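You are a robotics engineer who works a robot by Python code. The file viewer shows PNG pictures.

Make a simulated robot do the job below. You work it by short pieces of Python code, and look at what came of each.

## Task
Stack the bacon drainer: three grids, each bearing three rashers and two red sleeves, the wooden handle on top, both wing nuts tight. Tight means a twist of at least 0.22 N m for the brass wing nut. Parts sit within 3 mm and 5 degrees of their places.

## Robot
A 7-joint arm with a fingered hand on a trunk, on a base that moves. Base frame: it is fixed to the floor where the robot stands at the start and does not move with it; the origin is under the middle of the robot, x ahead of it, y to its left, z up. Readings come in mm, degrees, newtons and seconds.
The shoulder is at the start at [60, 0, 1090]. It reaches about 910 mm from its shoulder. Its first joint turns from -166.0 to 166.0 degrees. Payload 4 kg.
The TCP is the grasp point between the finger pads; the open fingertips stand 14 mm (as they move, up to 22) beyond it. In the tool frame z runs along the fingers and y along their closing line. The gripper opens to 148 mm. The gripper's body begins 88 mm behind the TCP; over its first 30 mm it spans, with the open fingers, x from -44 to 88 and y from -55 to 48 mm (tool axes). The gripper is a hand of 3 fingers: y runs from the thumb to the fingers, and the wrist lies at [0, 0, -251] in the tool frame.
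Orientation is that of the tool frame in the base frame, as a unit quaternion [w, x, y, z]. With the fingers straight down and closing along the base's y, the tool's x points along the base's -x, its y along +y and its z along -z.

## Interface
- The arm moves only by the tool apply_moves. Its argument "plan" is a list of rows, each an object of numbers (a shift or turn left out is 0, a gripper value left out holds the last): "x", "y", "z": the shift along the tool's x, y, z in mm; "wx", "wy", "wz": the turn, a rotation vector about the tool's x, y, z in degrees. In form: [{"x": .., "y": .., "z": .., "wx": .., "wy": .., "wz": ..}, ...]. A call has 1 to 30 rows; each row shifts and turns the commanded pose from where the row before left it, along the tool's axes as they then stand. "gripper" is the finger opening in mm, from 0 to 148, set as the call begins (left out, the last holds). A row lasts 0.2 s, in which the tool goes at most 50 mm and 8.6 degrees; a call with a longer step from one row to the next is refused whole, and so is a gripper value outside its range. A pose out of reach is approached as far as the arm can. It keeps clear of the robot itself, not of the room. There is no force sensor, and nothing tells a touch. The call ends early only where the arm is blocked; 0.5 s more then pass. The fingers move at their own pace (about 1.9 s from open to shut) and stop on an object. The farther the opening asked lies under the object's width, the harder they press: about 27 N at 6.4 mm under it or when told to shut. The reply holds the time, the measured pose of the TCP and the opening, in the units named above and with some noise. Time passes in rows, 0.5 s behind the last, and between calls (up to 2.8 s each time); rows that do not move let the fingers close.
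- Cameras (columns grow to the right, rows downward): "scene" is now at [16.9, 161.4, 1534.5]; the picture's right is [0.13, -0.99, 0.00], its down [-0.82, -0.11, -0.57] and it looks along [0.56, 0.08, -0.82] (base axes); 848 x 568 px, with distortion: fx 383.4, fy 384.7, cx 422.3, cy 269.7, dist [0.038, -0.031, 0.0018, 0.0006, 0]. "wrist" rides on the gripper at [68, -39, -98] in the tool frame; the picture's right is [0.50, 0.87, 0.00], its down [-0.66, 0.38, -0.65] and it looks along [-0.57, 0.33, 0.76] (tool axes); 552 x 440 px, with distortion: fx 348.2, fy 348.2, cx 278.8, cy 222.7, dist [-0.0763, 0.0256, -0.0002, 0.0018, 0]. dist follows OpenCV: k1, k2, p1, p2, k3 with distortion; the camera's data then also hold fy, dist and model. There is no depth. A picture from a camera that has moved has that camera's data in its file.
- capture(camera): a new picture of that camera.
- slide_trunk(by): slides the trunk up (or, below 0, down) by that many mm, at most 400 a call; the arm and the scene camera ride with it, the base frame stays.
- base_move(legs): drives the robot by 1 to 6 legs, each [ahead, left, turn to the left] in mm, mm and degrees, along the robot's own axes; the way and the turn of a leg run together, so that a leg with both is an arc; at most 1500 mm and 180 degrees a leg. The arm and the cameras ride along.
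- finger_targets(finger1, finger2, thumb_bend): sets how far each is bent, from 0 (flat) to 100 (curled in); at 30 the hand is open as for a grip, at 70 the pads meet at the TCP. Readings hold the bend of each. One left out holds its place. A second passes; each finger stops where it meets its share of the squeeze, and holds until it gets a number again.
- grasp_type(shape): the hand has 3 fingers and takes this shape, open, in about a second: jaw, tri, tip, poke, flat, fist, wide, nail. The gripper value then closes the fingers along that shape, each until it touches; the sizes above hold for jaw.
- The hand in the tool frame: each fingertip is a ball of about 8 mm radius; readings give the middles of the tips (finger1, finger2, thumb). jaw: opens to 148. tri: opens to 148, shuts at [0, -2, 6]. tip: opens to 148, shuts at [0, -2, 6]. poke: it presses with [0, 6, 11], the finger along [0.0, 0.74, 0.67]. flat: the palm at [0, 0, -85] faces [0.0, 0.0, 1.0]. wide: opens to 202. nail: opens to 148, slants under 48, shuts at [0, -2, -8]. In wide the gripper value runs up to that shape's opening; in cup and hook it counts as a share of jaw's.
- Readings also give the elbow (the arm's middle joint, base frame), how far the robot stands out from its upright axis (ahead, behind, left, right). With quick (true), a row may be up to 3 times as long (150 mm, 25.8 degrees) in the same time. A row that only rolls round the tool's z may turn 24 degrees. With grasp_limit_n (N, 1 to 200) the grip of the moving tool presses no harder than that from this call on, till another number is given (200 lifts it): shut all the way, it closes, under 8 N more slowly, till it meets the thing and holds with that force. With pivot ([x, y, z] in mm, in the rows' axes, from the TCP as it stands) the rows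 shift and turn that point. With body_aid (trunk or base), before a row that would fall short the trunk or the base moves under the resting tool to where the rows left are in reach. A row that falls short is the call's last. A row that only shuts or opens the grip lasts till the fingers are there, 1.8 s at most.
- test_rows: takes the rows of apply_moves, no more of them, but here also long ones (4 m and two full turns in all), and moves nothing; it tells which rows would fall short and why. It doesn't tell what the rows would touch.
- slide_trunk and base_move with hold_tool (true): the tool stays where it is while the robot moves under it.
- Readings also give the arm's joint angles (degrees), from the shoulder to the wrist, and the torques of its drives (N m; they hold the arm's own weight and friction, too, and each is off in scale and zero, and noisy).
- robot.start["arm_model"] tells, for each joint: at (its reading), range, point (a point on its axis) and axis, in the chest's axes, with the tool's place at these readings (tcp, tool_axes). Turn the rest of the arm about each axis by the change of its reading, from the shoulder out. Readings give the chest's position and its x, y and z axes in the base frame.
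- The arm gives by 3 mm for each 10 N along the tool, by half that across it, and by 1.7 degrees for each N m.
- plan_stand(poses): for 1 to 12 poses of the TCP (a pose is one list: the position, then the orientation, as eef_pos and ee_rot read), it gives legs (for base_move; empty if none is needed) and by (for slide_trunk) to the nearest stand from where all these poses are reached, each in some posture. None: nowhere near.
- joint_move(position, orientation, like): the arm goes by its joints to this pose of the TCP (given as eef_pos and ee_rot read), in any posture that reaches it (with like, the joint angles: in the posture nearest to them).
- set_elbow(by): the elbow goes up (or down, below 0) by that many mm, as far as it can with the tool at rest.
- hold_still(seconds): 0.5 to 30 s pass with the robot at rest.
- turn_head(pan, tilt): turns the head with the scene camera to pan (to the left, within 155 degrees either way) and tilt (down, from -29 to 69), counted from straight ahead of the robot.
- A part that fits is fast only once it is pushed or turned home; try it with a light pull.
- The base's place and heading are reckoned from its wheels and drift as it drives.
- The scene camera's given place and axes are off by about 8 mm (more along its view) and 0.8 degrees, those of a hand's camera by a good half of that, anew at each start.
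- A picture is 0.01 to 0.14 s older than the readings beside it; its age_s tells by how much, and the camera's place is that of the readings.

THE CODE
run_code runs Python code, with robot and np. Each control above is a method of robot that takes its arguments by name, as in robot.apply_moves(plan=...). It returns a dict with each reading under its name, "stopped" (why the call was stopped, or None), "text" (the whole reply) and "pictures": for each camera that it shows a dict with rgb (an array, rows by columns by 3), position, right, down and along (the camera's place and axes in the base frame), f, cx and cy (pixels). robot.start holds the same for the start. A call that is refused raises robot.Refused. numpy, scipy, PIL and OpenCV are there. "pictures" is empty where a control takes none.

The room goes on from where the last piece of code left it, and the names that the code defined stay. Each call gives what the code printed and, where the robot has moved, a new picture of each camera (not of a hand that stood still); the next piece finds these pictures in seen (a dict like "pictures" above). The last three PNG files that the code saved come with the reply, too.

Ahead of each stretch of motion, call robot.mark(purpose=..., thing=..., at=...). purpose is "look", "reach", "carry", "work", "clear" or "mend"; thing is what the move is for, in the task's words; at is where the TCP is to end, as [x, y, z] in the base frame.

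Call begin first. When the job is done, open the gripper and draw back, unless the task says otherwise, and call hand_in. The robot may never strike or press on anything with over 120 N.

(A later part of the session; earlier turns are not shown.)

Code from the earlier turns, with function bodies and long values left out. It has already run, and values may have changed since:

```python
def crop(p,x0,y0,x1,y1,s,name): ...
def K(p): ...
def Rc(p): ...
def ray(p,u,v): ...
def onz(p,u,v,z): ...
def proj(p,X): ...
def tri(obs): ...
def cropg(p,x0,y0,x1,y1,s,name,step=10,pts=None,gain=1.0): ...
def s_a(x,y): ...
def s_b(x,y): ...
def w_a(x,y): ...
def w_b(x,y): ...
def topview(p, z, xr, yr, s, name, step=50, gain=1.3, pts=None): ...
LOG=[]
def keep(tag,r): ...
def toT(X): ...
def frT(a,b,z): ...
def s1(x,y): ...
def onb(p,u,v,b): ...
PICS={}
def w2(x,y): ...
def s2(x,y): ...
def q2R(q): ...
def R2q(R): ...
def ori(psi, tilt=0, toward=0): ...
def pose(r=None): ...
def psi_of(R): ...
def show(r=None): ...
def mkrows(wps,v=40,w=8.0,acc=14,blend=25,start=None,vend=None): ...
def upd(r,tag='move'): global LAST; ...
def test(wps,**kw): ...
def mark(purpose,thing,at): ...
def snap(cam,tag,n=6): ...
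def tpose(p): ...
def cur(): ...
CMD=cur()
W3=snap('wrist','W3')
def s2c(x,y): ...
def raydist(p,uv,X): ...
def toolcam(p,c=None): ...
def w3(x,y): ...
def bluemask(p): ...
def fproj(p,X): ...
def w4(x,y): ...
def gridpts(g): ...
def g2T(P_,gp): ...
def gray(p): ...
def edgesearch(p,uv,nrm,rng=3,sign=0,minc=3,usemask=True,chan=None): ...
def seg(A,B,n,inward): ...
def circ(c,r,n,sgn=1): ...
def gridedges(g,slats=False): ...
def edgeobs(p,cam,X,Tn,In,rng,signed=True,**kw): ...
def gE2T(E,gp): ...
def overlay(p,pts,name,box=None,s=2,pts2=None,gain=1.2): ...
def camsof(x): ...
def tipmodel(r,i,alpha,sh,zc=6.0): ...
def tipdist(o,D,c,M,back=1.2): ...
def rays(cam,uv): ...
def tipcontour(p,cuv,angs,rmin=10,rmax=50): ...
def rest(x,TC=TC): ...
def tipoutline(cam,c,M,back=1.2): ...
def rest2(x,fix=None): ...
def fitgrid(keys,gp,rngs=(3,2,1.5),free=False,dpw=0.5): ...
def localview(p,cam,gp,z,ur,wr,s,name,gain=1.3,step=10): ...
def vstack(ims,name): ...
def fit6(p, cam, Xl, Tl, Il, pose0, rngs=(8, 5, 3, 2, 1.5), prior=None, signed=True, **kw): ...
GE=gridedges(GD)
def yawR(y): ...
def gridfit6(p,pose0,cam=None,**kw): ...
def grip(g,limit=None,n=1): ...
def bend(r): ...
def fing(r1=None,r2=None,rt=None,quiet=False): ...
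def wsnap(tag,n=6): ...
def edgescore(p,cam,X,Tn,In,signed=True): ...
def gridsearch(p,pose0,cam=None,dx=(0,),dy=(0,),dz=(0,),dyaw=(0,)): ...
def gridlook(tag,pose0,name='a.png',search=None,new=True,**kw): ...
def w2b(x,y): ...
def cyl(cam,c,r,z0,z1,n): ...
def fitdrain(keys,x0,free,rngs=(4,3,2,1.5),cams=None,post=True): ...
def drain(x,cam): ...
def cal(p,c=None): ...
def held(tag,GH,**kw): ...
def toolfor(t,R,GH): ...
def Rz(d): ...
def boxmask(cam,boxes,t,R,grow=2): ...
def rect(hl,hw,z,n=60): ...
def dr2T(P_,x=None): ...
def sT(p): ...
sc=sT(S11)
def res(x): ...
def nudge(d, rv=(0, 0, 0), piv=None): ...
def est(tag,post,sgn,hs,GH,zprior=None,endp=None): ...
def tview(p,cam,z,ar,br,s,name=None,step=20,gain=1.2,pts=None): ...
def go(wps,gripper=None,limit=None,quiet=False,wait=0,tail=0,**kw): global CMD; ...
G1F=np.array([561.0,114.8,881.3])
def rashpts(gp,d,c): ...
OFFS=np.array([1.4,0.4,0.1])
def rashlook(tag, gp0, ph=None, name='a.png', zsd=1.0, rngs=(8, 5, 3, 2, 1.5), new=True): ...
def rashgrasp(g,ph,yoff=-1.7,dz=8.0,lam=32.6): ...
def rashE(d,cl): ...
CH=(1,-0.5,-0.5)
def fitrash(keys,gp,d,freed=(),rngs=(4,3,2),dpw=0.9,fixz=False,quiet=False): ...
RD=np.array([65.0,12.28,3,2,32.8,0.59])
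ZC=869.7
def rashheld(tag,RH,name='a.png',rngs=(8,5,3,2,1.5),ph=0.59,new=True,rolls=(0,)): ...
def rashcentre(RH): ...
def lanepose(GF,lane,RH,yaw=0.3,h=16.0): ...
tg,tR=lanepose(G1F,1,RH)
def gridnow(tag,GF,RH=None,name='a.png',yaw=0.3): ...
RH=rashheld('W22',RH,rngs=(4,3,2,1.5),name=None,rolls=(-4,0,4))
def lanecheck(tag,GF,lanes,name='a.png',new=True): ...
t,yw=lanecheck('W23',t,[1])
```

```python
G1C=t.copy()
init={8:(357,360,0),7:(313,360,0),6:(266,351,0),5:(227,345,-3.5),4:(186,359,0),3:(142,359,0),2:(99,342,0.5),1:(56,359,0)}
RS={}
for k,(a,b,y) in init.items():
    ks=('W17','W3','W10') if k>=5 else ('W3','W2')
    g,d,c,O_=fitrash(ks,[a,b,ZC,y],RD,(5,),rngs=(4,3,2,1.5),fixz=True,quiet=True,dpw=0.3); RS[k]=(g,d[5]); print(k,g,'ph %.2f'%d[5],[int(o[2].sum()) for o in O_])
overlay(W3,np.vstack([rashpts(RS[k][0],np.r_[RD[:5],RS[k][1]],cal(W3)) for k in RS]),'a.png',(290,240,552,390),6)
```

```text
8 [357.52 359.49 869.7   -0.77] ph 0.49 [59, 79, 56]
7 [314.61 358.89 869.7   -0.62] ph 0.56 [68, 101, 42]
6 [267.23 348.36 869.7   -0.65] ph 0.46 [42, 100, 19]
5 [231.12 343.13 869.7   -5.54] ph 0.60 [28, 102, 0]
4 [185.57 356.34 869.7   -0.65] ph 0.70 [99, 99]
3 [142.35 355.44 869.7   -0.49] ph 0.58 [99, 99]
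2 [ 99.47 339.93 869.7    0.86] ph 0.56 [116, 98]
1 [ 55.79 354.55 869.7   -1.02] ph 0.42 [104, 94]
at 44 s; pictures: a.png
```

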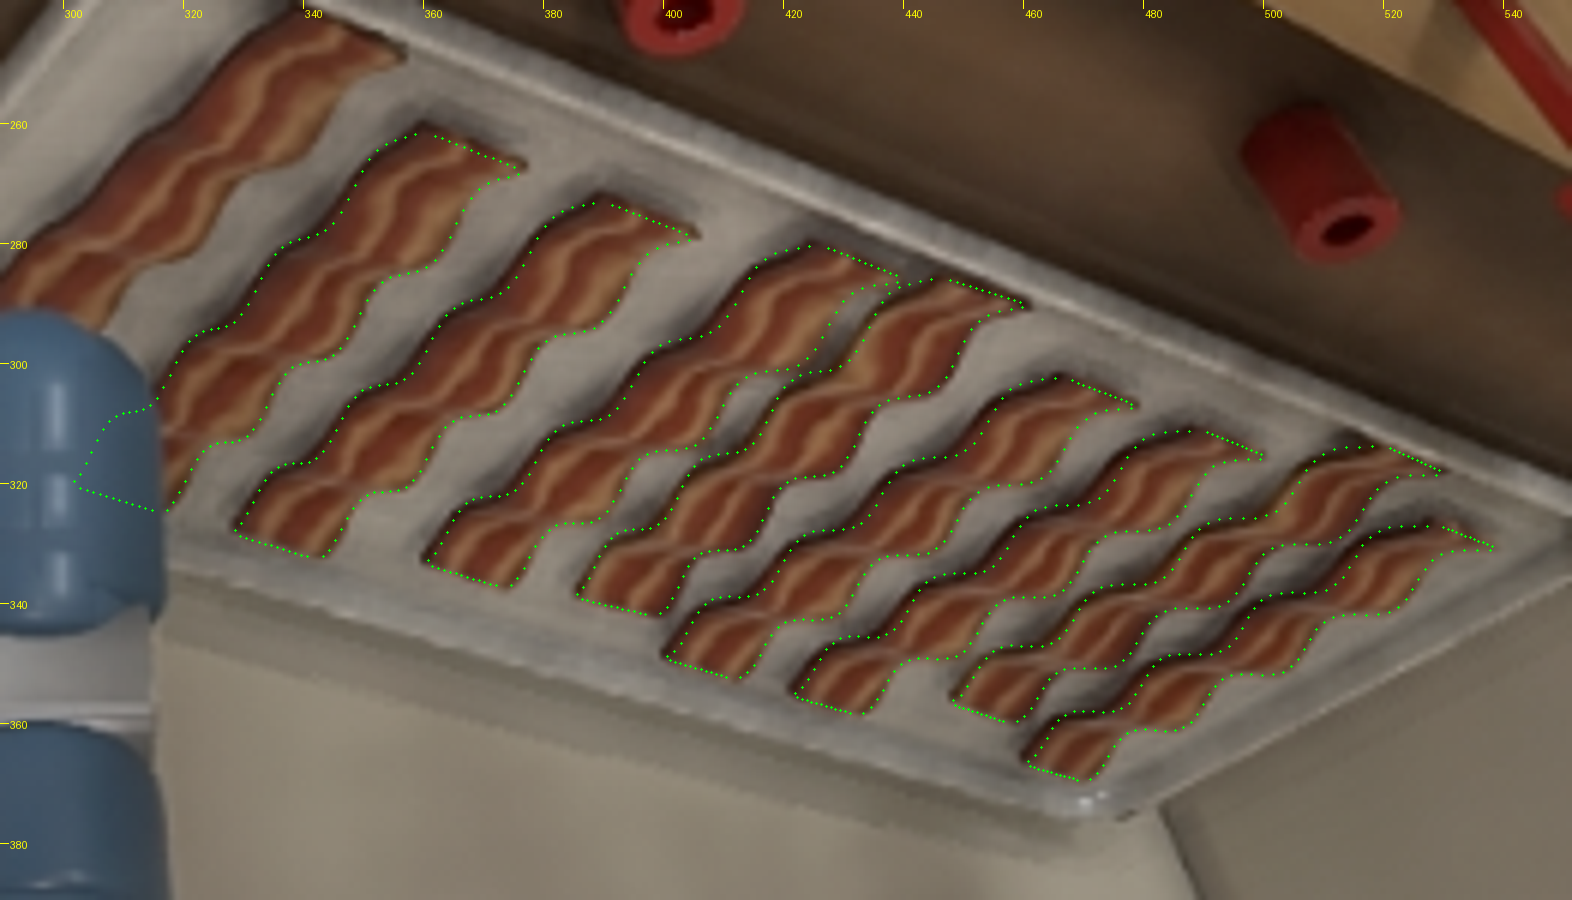

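```python
def rashlook(tag,gp0,ph=0.57,name='a.png',rngs=(8,5,3,2,1.5),new=True):
    p=wsnap(tag) if new else PICS[tag]
    if new: p['tp_meas']=p['tp']; p['tp']=(CMD[0]+OFFS,p['tp'][1])
    d=RD.copy(); d[5]=ph; gp0=np.array(gp0,float); gp0[2]=ZC
    g,d,c,O_=fitrash((tag,),gp0,d,(5,),rngs=rngs,fixz=True,quiet=True)
    g2,d2,c2,O2=fitrash((tag,),g,d,(5,),rngs=(2,1.5),quiet=True)
    tp,Rt=p['tp']; print('rasher',g,'ph %.2f'%d[5],'n',int(O_[0][2].sum()),'| free z',g2,'ph %.2f'%d2[5],'| in tool',Rt.T@(g2[:3]-tp),'yaw rel %.2f'%(g2[3]-psi_of(Rt)))
    if name: overlay(p,rashpts(g2,d2,c2[0]),name,(100,0,552,340),3)
    return g2,d2[5]
def to_rasher(k,via,nm):
    g,ph=RS[k]; tg,tR=rashgrasp(g,0.57,dz=7)
    mark('reach',nm,tg)
    go(via+[(tg+[4,-6,58],tR),(tg+[0,0,30],tR,20)],gripper=59,blend=25)
    return rashlook('R%da'%k,g)
g,ph=to_rasher(8,[((500,235,955),ori(55))],'the second rasher')
```

```text
t 47.6 T [356.37 358.67 907.7 ] psi -0.55 zax [0.0034, -0.0045, -1.0] gap 58.7 stop None
   q [-5.1, 47.9, -0.1, 72.2, -0.1, 60.3, -85.9] tq [0.7, -21.43, 0.66, -6.56, 0.02, -0.07, -0.02] elbow [ 378.89   62.07 1285.9 ] tips [[32.4, 18.7, 6.5], [-31.8, 18.9, 6.0], [-0.5, -38.1, 5.1]]
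   rows 15 camTCP [356.82 357.89 907.09] err [2.36 1.78 0.49] rot err [-0.19 -0.26 -0.14]
rasher [353.85 358.16 869.7    0.56] ph 0.55 n 105 | free z [354.18 358.17 870.77   0.58] ph 0.71 | in tool [-1.8   1.82 35.92] yaw rel 1.22
at 48 s; pictures: scene, wrist, a.png
```

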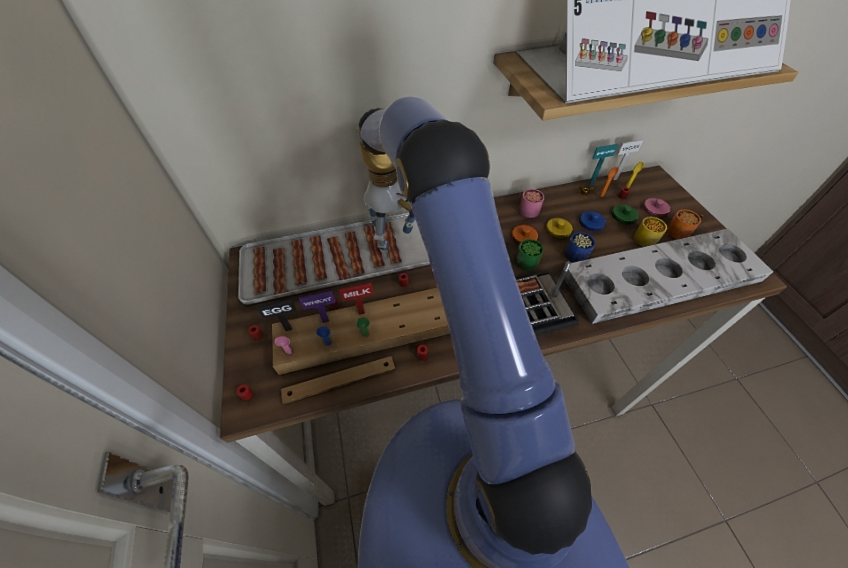

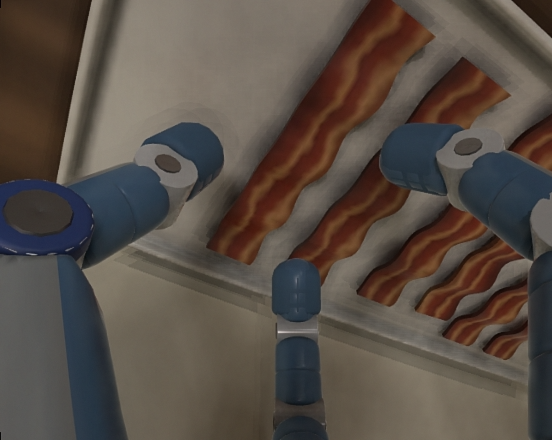

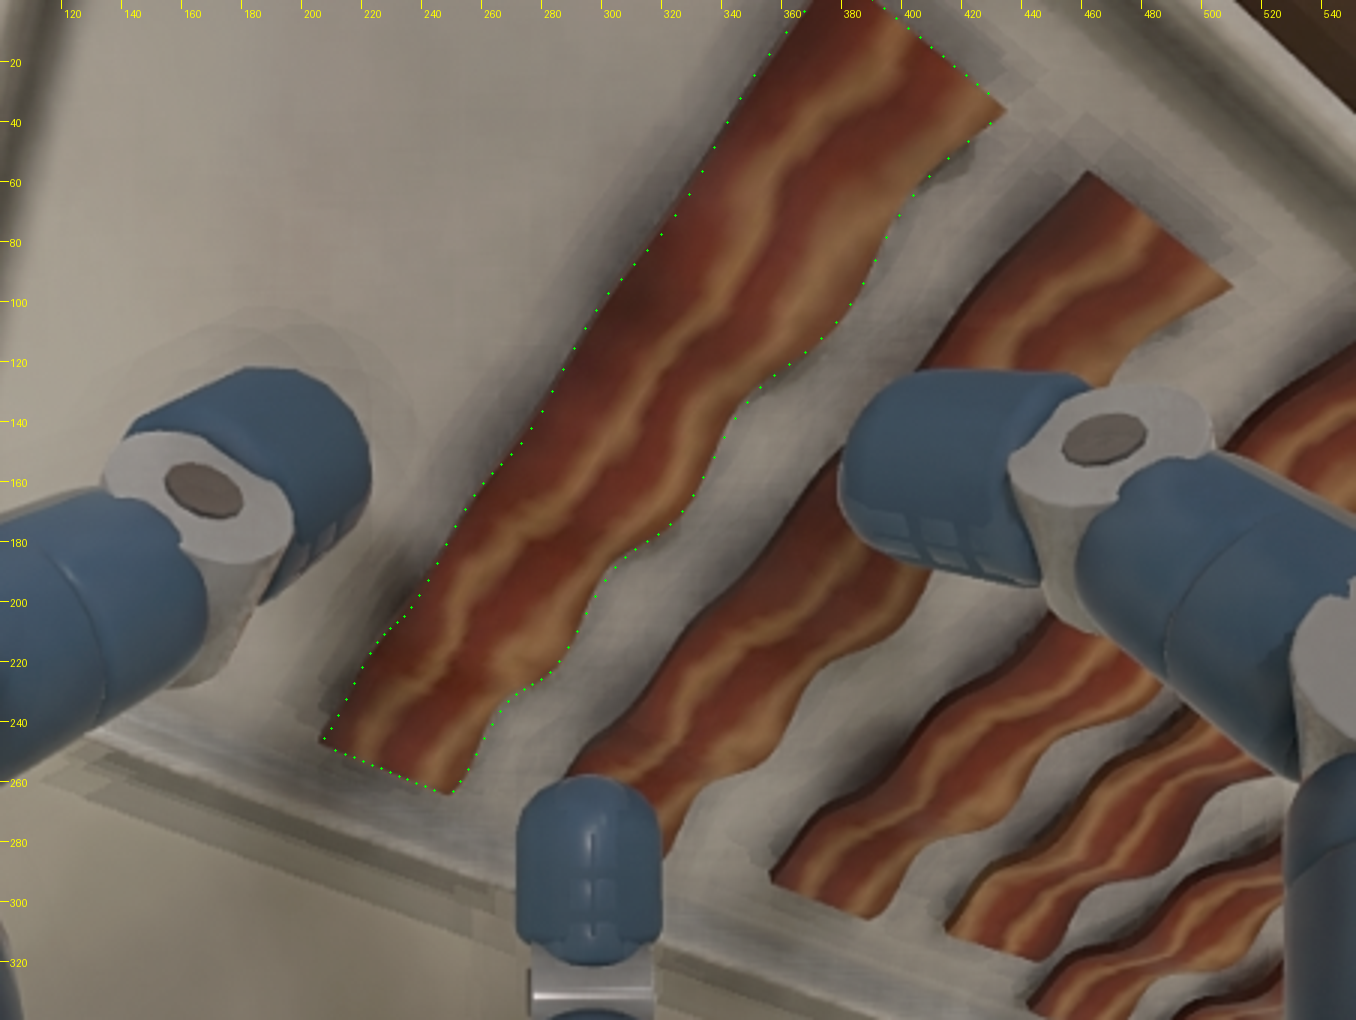

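```python
def down_rasher(k,g,ph,yoff=-1.5,dz=6.8,limit=6):
    gg=g.copy(); gg[2]=(g[2]+ZC)/2
    tg,tR=rashgrasp(gg,0.6,yoff=yoff,dz=dz)
    go([(tg+[0,0,13],tR,15),(tg,tR,7)],blend=10,limit=limit)
    return rashlook('R%db'%k,g)
g,ph=down_rasher(8,g,ph)
```

```text
t 48.8 T [351.98 356.8  879.1 ] psi 0.71 zax [0.0051, -0.0068, -1.0] gap 58.6 stop None
   q [-5.5, 50.0, -0.2, 73.7, 0.0, 56.7, -84.3] tq [0.81, -19.37, 0.82, -5.24, 0.02, 0.02, -0.05] elbow [ 378.95   67.36 1281.2 ] tips [[32.4, 18.7, 6.5], [-31.8, 18.9, 6.0], [-0.5, -38.1, 5.1]]
   rows 4 camTCP [352.32 356.23 878.23] err [1.08 1.56 1.3 ] rot err [-0.27 -0.21 -0.13]
rasher [355.09 358.47 869.7    0.65] ph 0.78 n 92 | free z [354.76 358.47 868.87   0.52] ph 0.59 | in tool [-3.46 -2.04  8.16] yaw rel -0.19
at 49 s; pictures: scene, wrist, a.png
```

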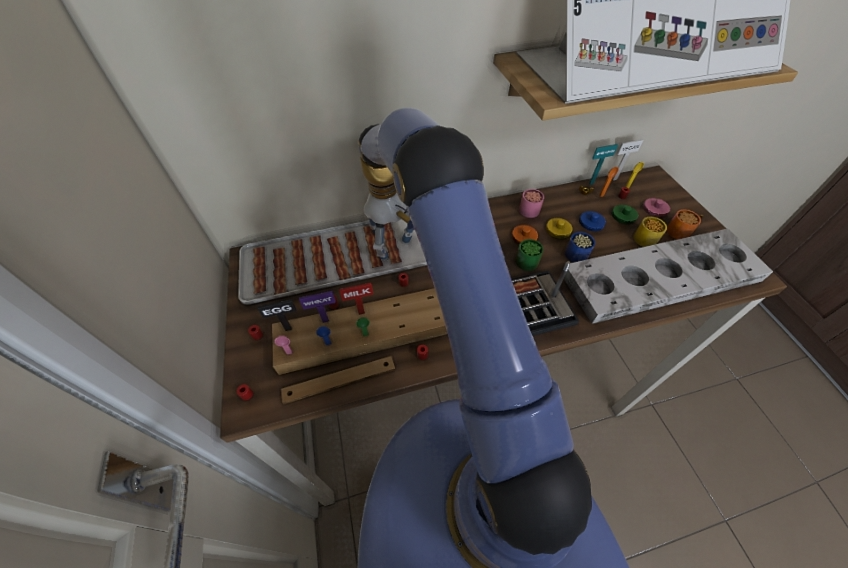

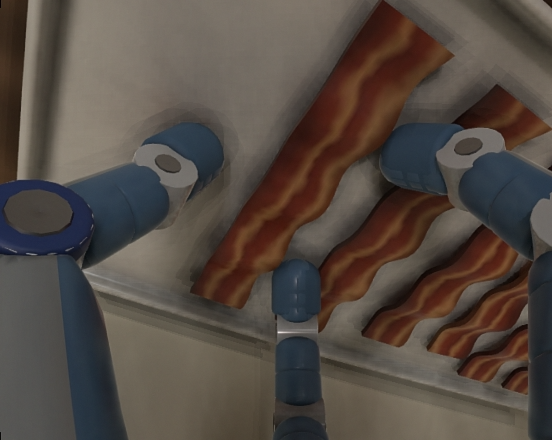

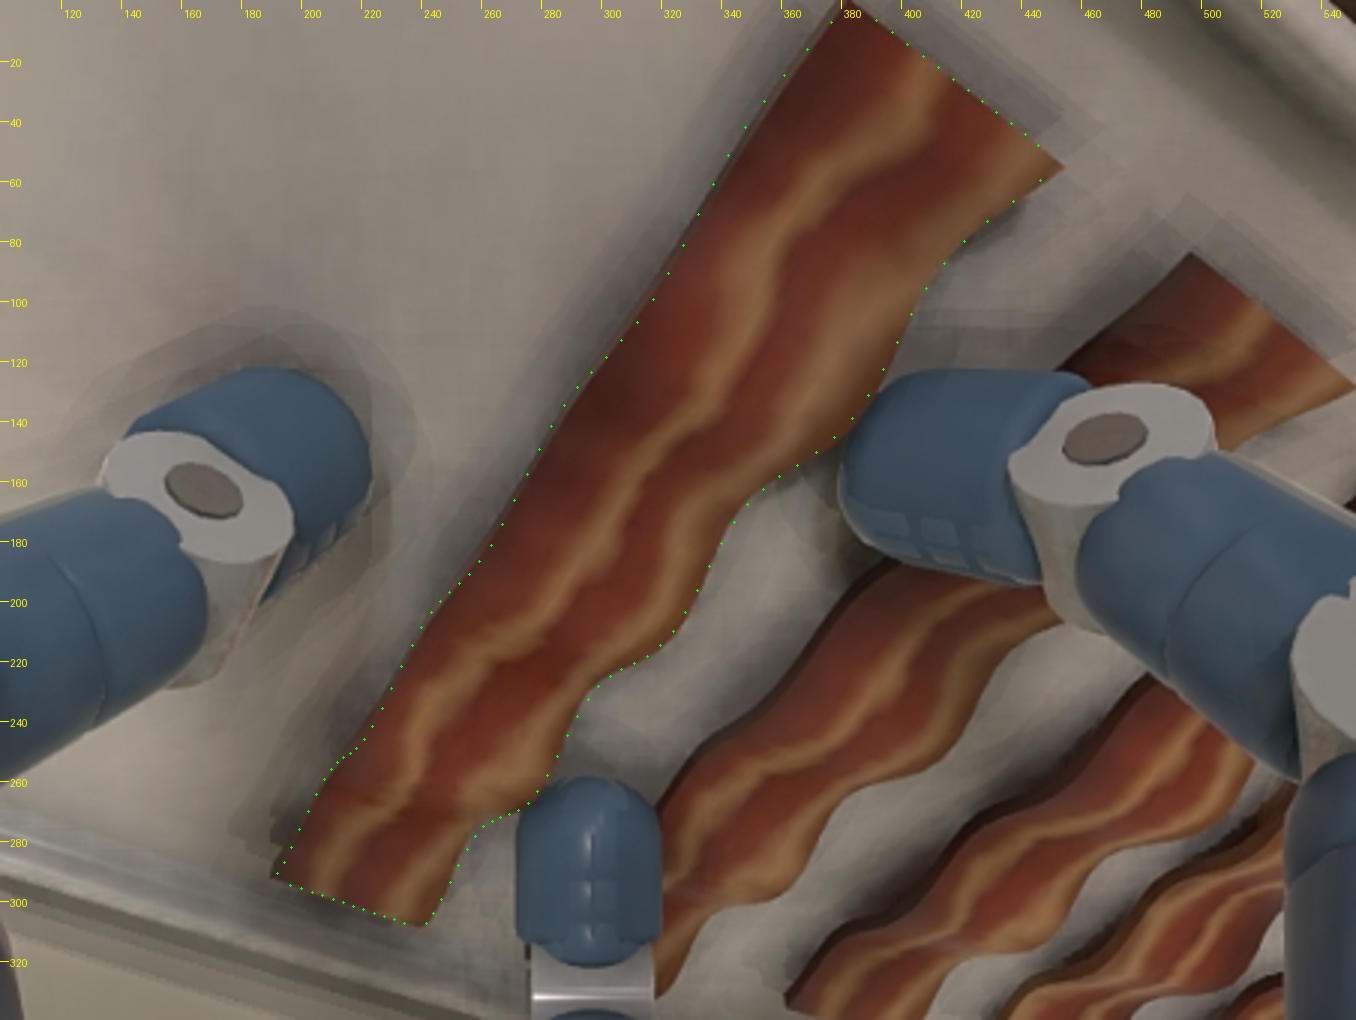

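```python
def lift_rasher(k,nm,at,rt=14):
    fing(None,None,rt)
    mark('carry',nm,at)
    go([(CMD[0]+[0,0,12],CMD[1],8),(CMD[0]+[5,-10,36],CMD[1],25)],blend=10)
    return rashheld('R%dc'%k,(np.array([-2.8,2.5,9]),np.diag([-1,1,-1.])),rolls=(0,-8,-16,8,16))
RH=lift_rasher(8,'the second rasher',(560,112,906))
```

```text
t 50.0 T [354.06 356.42 881.3 ] psi 0.83 zax [0.0079, -0.0012, -1.0] gap 47.5 stop None
   q [-5.7, 49.7, -0.4, 73.8, -0.2, 56.6, -84.1] tq [-1.09, -16.4, 1.97, -5.11, 0.69, -0.18, -0.02] elbow [ 373.54   69.53 1278.7 ] tips [[32.4, 18.7, 6.5], [-32.9, 18.8, 5.9], [0.2, -34.6, 8.9]]
   bend [54.0, 54.0, 59.0] camTCP [353.34 355.84 880.07] err [2.09 1.17 3.13] rot err [ 0.08 -0.49 -0.11]
t 51.3 T [357.07 345.88 913.8 ] psi 0.60 zax [-0.0003, -0.002, -1.0] gap 45.6 stop None
   q [-4.8, 45.0, 0.1, 76.5, -0.1, 58.6, -84.8] tq [0.5, -21.12, 0.57, -6.5, -0.05, 0.04, -0.01] elbow [ 381.72   52.   1302.1 ] tips [[32.4, 18.7, 6.5], [-32.9, 18.8, 5.9], [0.2, -32.5, 8.9]]
   rows 4 camTCP [357.74 345.56 912.88] err [ 1.49  0.89 -0.06] rot err [-0.04  0.04 -0.1 ]
rasher in tool [-2.8  2.5  9. ] axis [-1.0, -0.0, -0.0] roll -0.0 inl 0 {'med': 2.1220142736155954e-17, 'n': 0, 'sd': array([ 5.,  5.,  4., 30.,  5.,  5.])}
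at 51 s; pictures: scene, wrist, a.png
```

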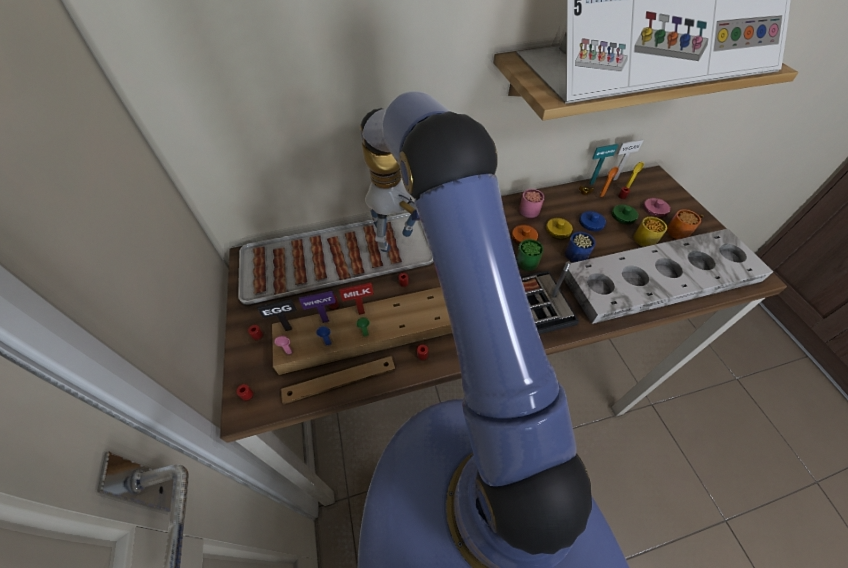

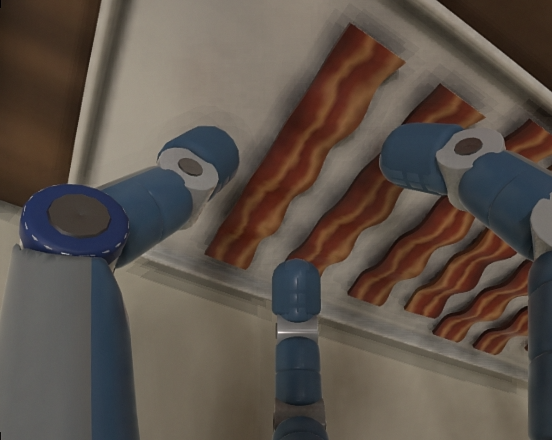

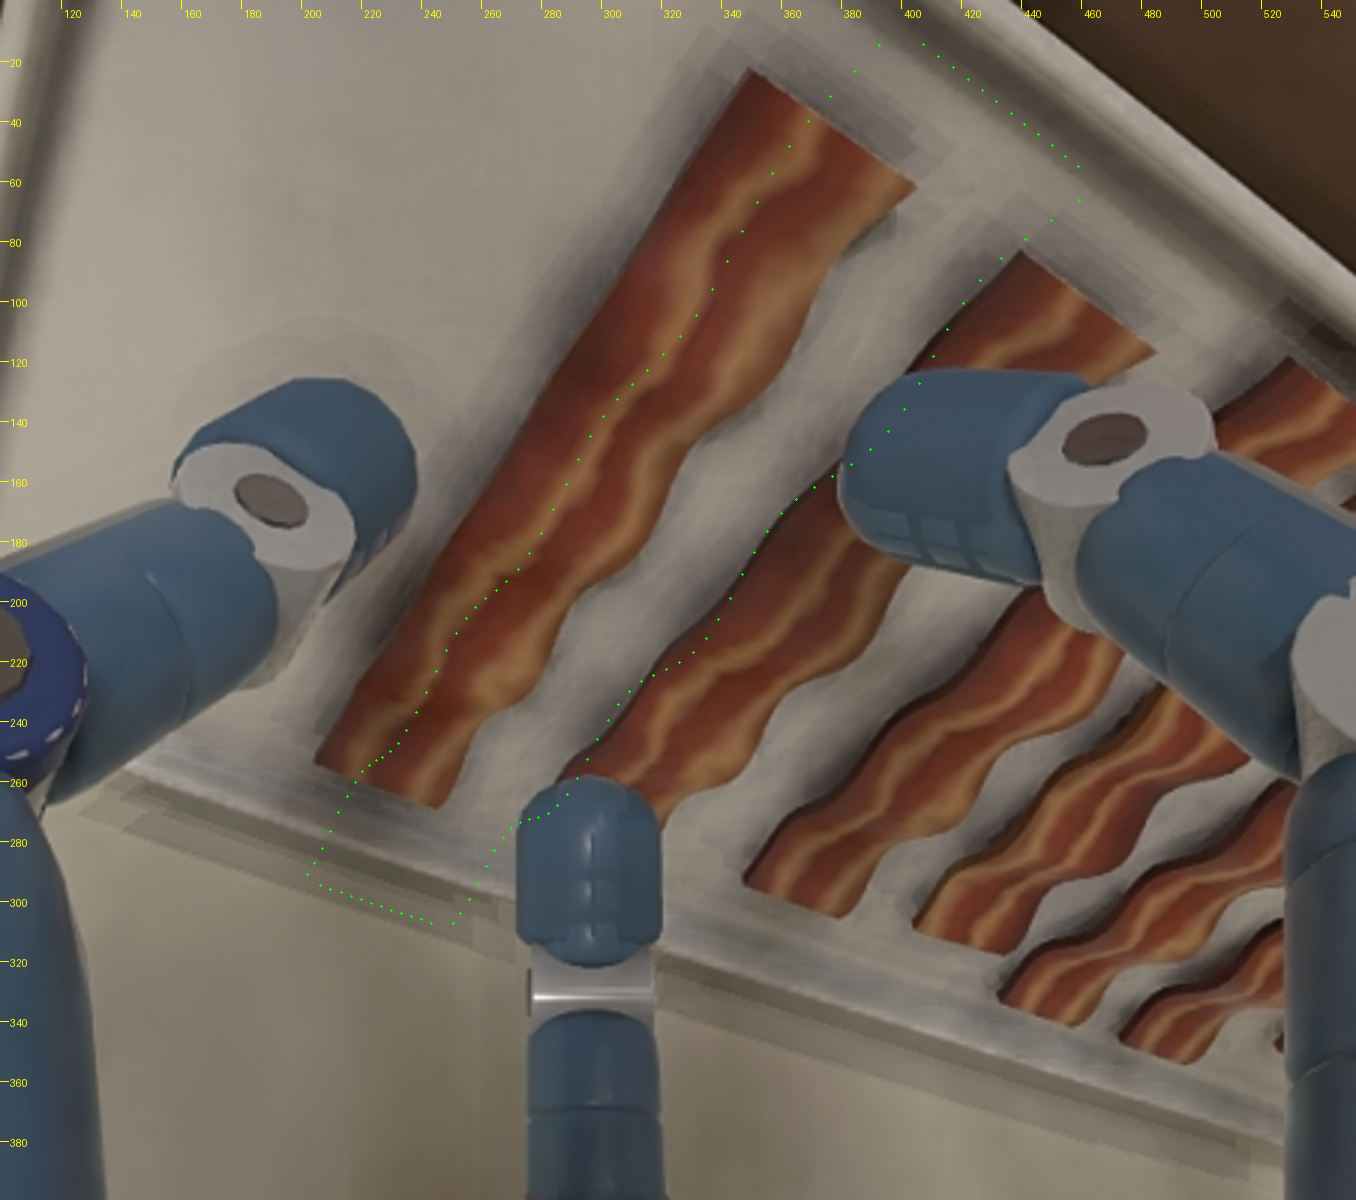

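```python
mark('mend','the second rasher',CMD[0]-[5,-10,35])
fing(None,None,25)
g,ph=rashlook('R8a2',g,name=None)
g,ph=down_rasher(8,g,ph,dz=8.4)
```

```text
t 52.2 T [357.18 345.53 914.3 ] psi 0.60 zax [-0.0003, -0.002, -1.0] gap 40.4 stop None
   q [-4.8, 44.9, 0.1, 76.5, -0.1, 58.7, -84.8] tq [0.4, -20.23, 0.58, -6.66, -0.02, -0.02, -0.03] elbow [ 381.72   52.   1302.1 ] tips [[32.4, 18.7, 6.5], [-32.9, 18.8, 5.9], [0.1, -25.9, 6.4]]
   bend [54.0, 54.0, 60.0] camTCP [357.81 345.29 913.33] err [1.56 0.62 0.4 ] rot err [-0.08  0.03 -0.11]
rasher [354.35 359.3  869.7    0.61] ph 0.65 n 103 | free z [354.4  359.29 869.9    0.63] ph 0.71 | in tool [-14.23   3.39  43.12] yaw rel -0.06
t 53.6 T [350.98 356.57 878.9 ] psi 0.60 zax [-0.0003, -0.002, -1.0] gap 40.1 stop None
   q [-5.1, 50.0, 0.4, 73.5, -0.3, 56.6, -84.2] tq [0.63, -20.47, 0.87, -5.76, 0.05, -0.1, -0.06] elbow [ 376.76   70.27 1277.3 ] tips [[32.4, 18.7, 6.5], [-32.6, 18.5, 5.7], [0.1, -25.9, 6.4]]
   rows 5 camTCP [351.38 357.08 878.55] err [-0.09  1.29  0.45] rot err [ 0.01  0.06 -0.  ]
rasher [356.71 364.2  869.7   -6.65] ph 0.35 n 0 | free z [356.71 364.2  869.7   -6.65] ph 0.35 | in tool [-8.05 -3.76  8.5 ] yaw rel -7.28
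at 54 s; pictures: scene, wrist, a.png
```

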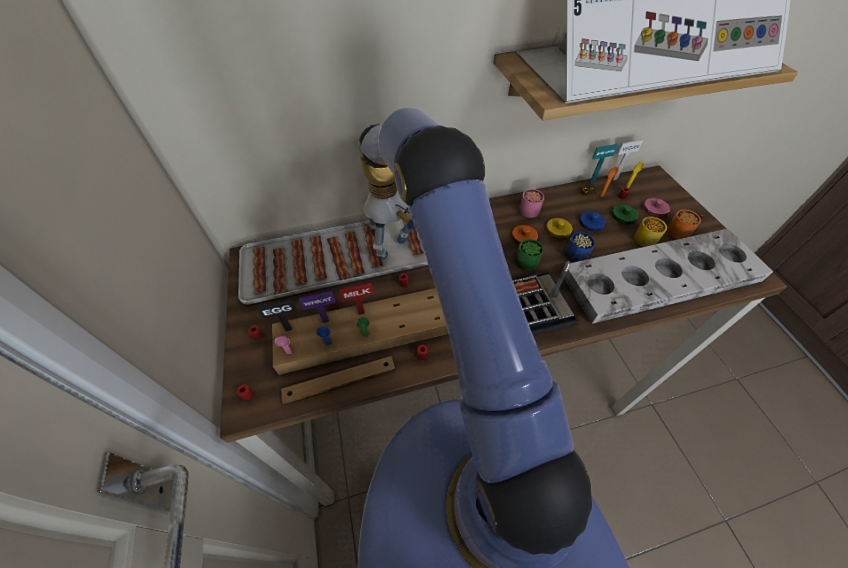

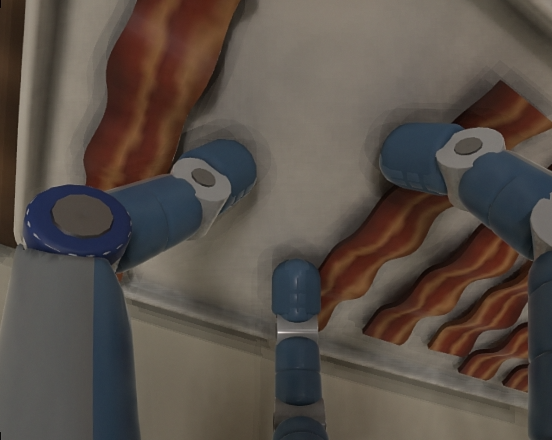

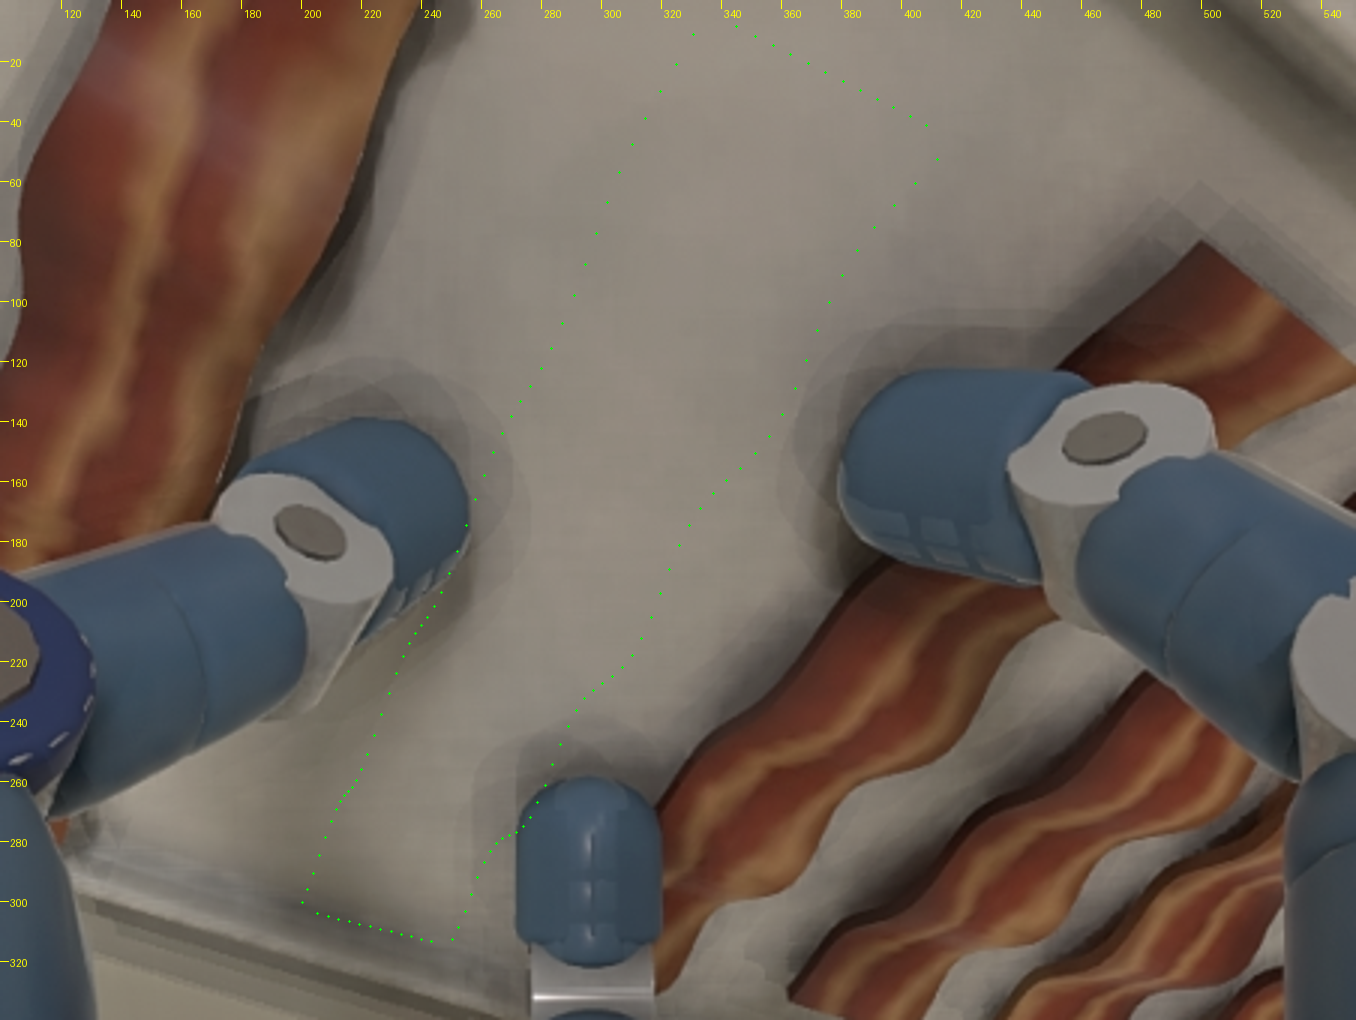

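```python
p=PICS['R8b']; S24=snap('scene','S24',10)
vstack([tview(p,cal(p),ZC-3,(290,460),(270,450),4,None,10),tview(S24,sc,ZC-3,(290,460),(270,450),4,None,10)],'a.png')
for tag,rd,_ in LOG[-5:]: print(rd['t'],rd['eef_pos'],rd['bend'],rd['fingertips'])
rows,path=mkrows([(CMD[0]+[0,0,13],CMD[1],15),(CMD[0],CMD[1],7)],blend=10,start=(np.array([356.25,344.67,912.93]),CMD[1])); print(rows)
```

```text
48.8 [814.6, 242.1, 879.1] [54.0, 54.0, 54.0] [[32.4, 18.7, 6.5], [-31.8, 18.9, 6.0], [-0.5, -38.1, 5.1]]
50.0 [814.8, 240.0, 881.3] [54.0, 54.0, 59.0] [[32.4, 18.7, 6.5], [-32.9, 18.8, 5.9], [0.2, -34.6, 8.9]]
51.3 [805.5, 234.2, 913.8] [54.0, 54.0, 60.0] [[32.4, 18.7, 6.5], [-32.9, 18.8, 5.9], [0.2, -32.5, 8.9]]
52.2 [805.2, 234.0, 914.3] [54.0, 54.0, 60.0] [[32.4, 18.7, 6.5], [-32.9, 18.8, 5.9], [0.1, -25.9, 6.4]]
53.6 [814.1, 243.0, 878.9] [54.0, 54.0, 60.0] [[32.4, 18.7, 6.5], [-32.6, 18.5, 5.7], [0.1, -25.9, 6.4]]
[{'x': -3.491, 'y': 1.547, 'z': 6.887, 'wx': 0.0, 'wy': 0.0, 'wz': 0.0}, {'x': -5.402, 'y': 2.393, 'z': 10.655, 'wx': 0.0, 'wy': 0.0, 'wz': -0.0}, {'x': -2.174, 'y': 0.963, 'z': 7.853, 'wx': 0.0, 'wy': 0.0, 'wz': -0.0}, {'x': 0.0, 'y': -0.0, 'z': 5.731, 'wx': 0.0, 'wy': 0.0, 'wz': 0.0}, {'x': 0.0, 'y': 0.0, 'z': 3.704, 'wx': 0.0, 'wy': 0.0, 'wz': 0.0}]
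at 54 s; pictures: a.png
```

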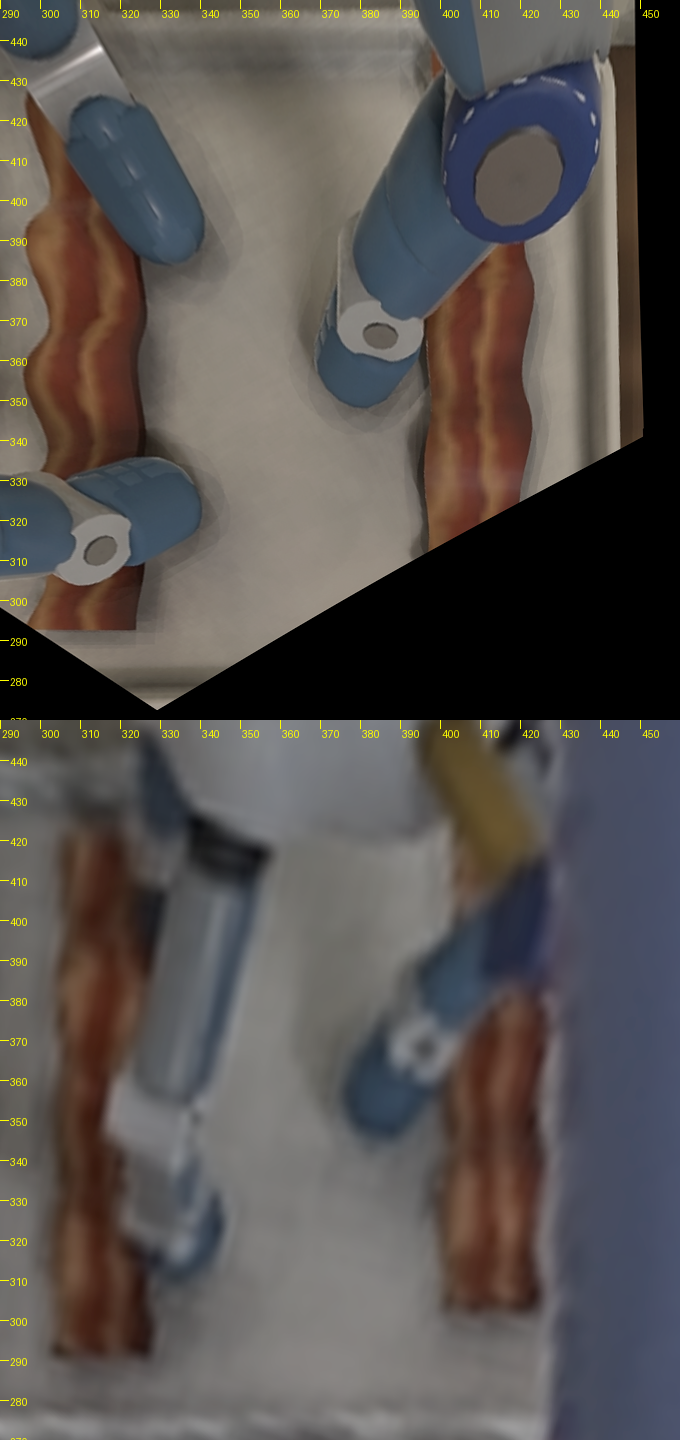

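```python
mark('mend','the second rasher',(404,362,903))
r=go([(CMD[0]+[0,0,16],CMD[1],8),(CMD[0]+[12,2,27],CMD[1],20),((403,362,904),ori(0.5),20)],blend=15)
g,ph=rashlook('R8a3',[409,369,ZC,0.3])
p=PICS['R8a3']
vstack([tview(q,cal(q),ZC-8,(380,460),(400,455),10,None,10,gain=1.4) for q in(p,PICS['R8b'],W3)],'b.png')
```

```text
t 55.3 T [403.16 364.39 903.5 ] psi 0.60 zax [-0.0026, -0.0037, -1.0] gap 40.2 stop None
   q [0.2, 48.7, 0.6, 71.3, -0.5, 60.1, -89.3] tq [0.1, -21.46, 0.22, -6.4, -0.09, -0.09, 0.01] elbow [ 404.08   67.95 1287.3 ] tips [[32.4, 18.7, 6.5], [-32.9, 18.9, 5.0], [0.1, -25.9, 6.4]]
   rows 6 camTCP [403.89 363.53 902.43] err [ 0.89  1.53 -1.57] rot err [-0.08  0.17 -0.19]
rasher [408.58 371.04 869.7    0.91] ph 0.47 n 76 | free z [409.28 370.99 871.89   0.98] ph 0.71 | in tool [-8.69 -4.88 32.18] yaw rel 0.29
at 55 s; pictures: scene, wrist, a.png, b.png
```

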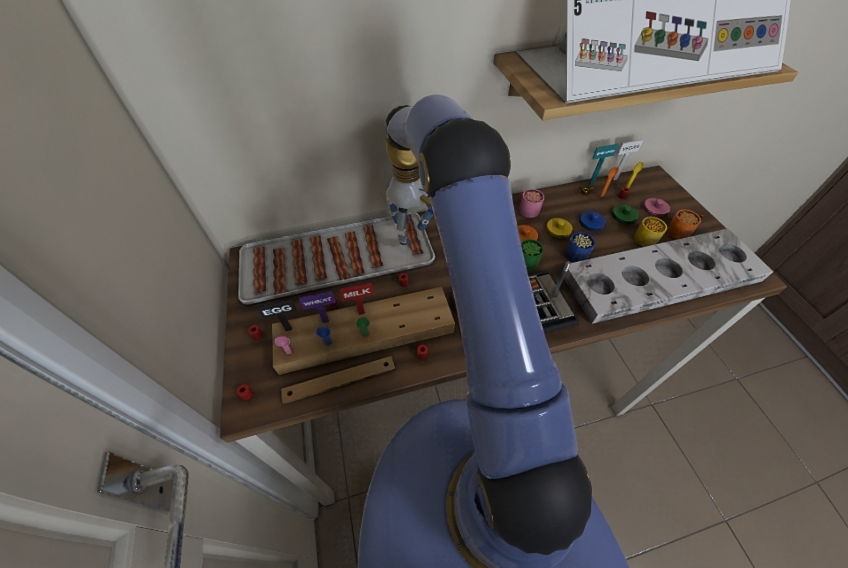

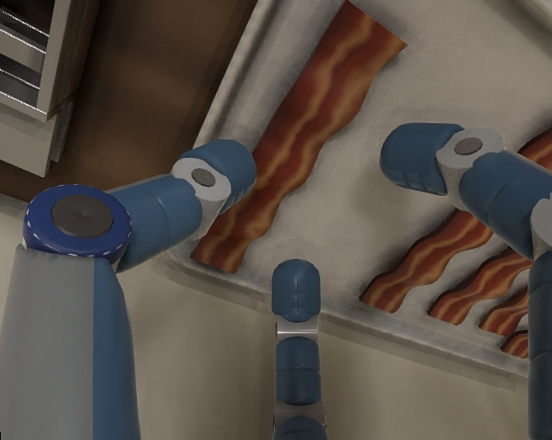

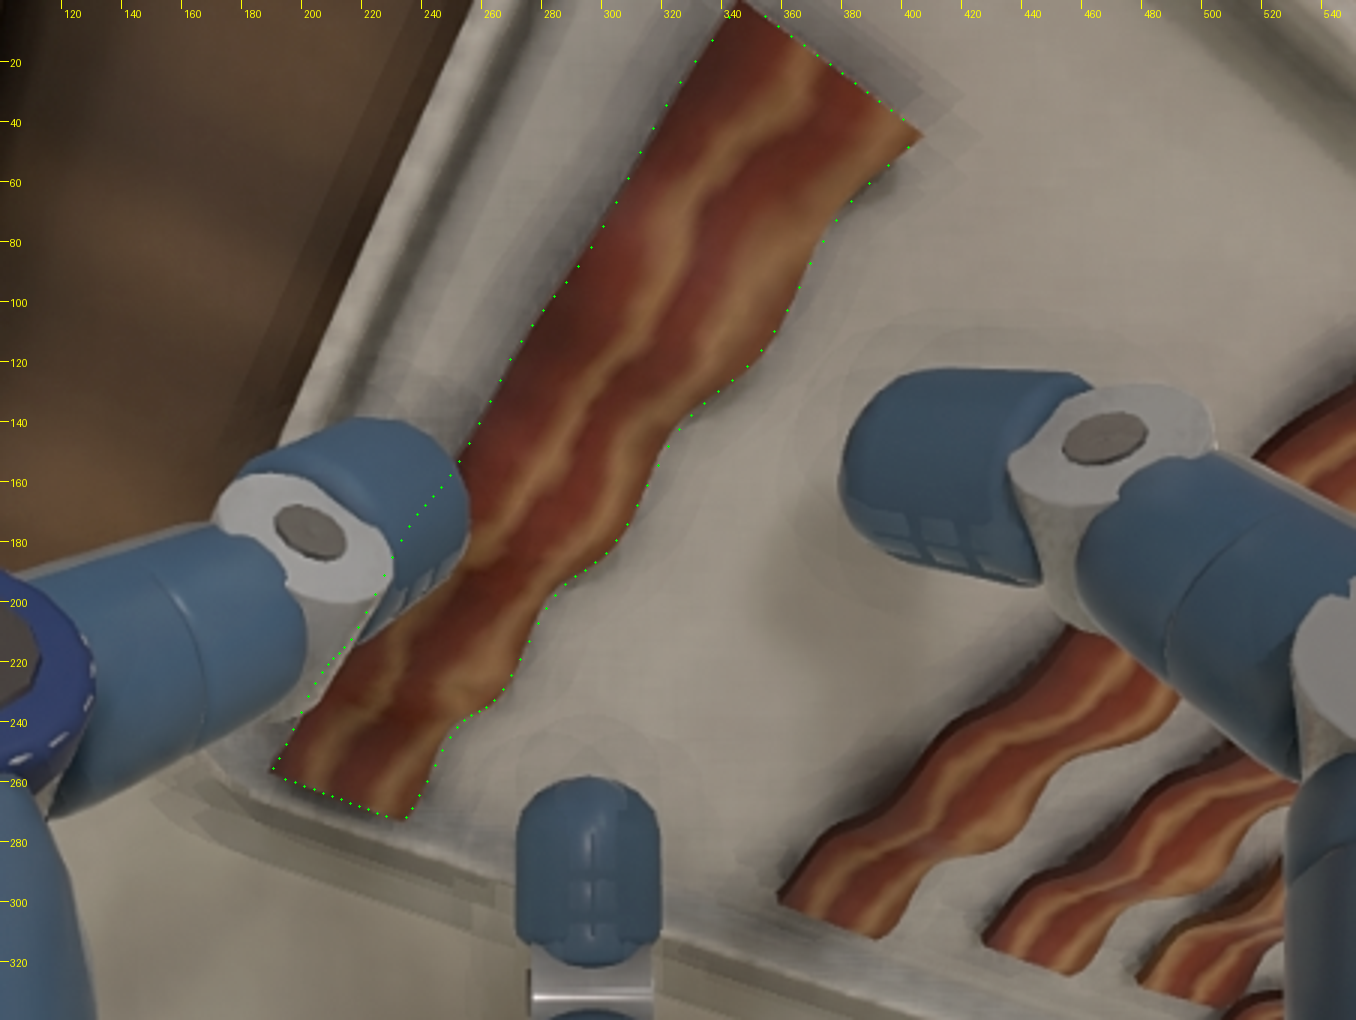

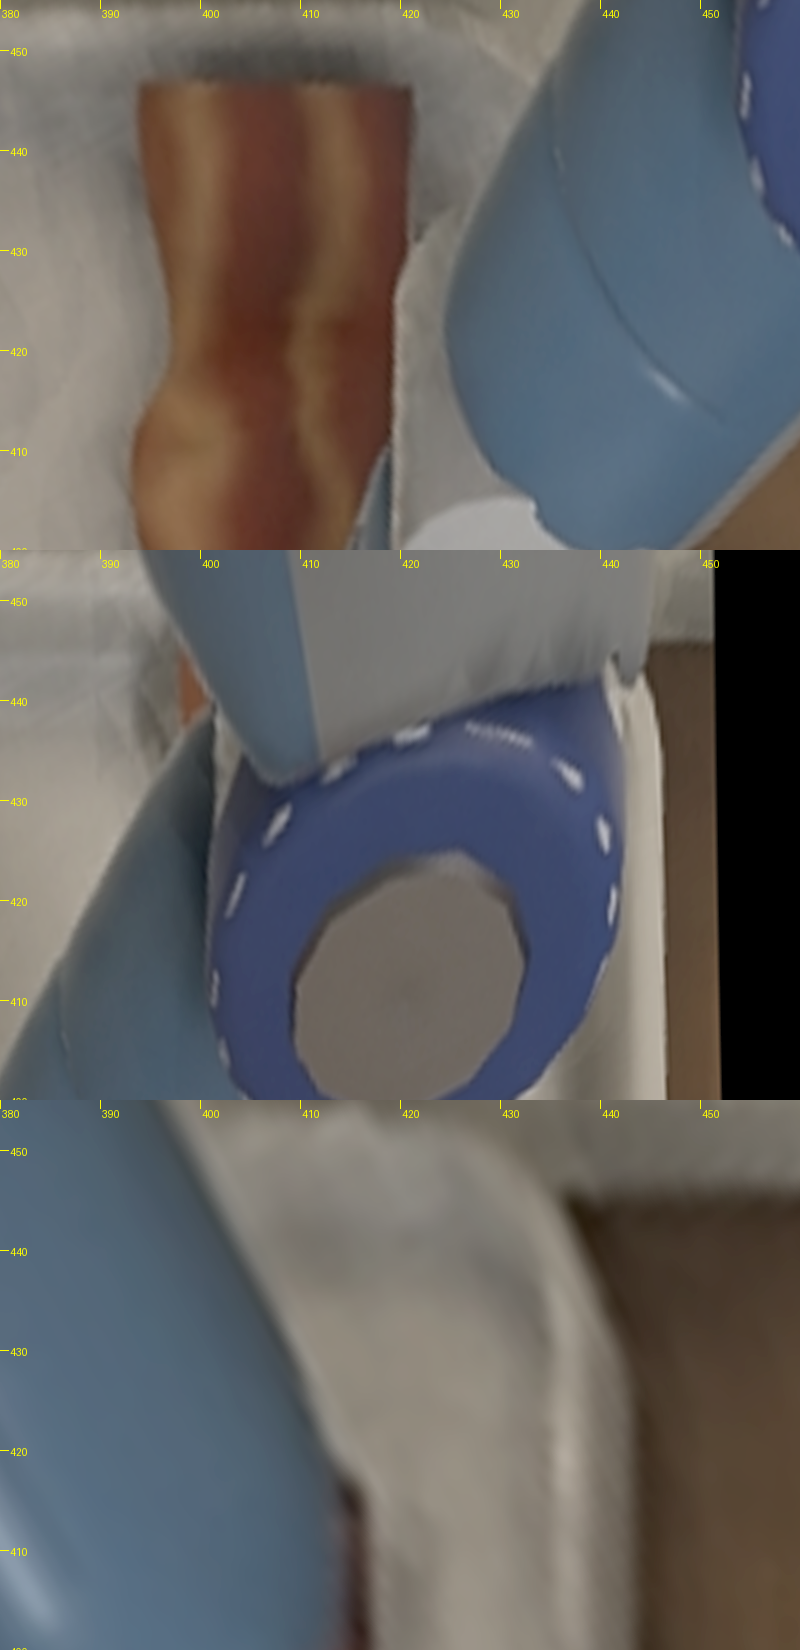

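```python
def rel_target(g,yoff,dz,uc=-3.1):
    R=yawR(g[3]); return np.array(g[:3])+R@np.array([uc,-yoff,dz])-OFFS,ori(g[3])
def line_up(k,g,yoff,tag):
    tg,tR=rel_target(g,yoff,21); go([(tg,tR,10)],blend=8,tail=1,quiet=True)
    return rashlook(tag,g,name=None,rngs=(5,3,2,1.5))[0]
g=line_up(8,g,-3.8,'R8a4')
p=PICS['R8a4']; E=rashE(RD,None)
t_,R_,info=fit6(p,cal(p),E[:,:3],E[:,3:6],E[:,6:],(g[:3],yawR(g[3])),rngs=(3,2,1.5),chan=CH,minc=4); print(t_,R_[:,0].round(3).tolist(),R_[:,2].round(3).tolist(),info)
```

```text
rasher [408.41 370.42 869.7    1.1 ] ph 0.48 n 77 | free z [408.94 370.45 871.38   1.1 ] ph 0.71 | in tool [-2.58 -3.48 21.5 ] yaw rel 0.33
[408.56 370.45 871.38] [0.02, 1.0, 0.001] [-0.066, 0.001, 0.998] {'med': 0.35965616226699604, 'n': 88, 'sd': array([0.11, 0.05, 0.48, 0.41, 1.09, 0.15])}
at 56 s; pictures: scene, wrist
```

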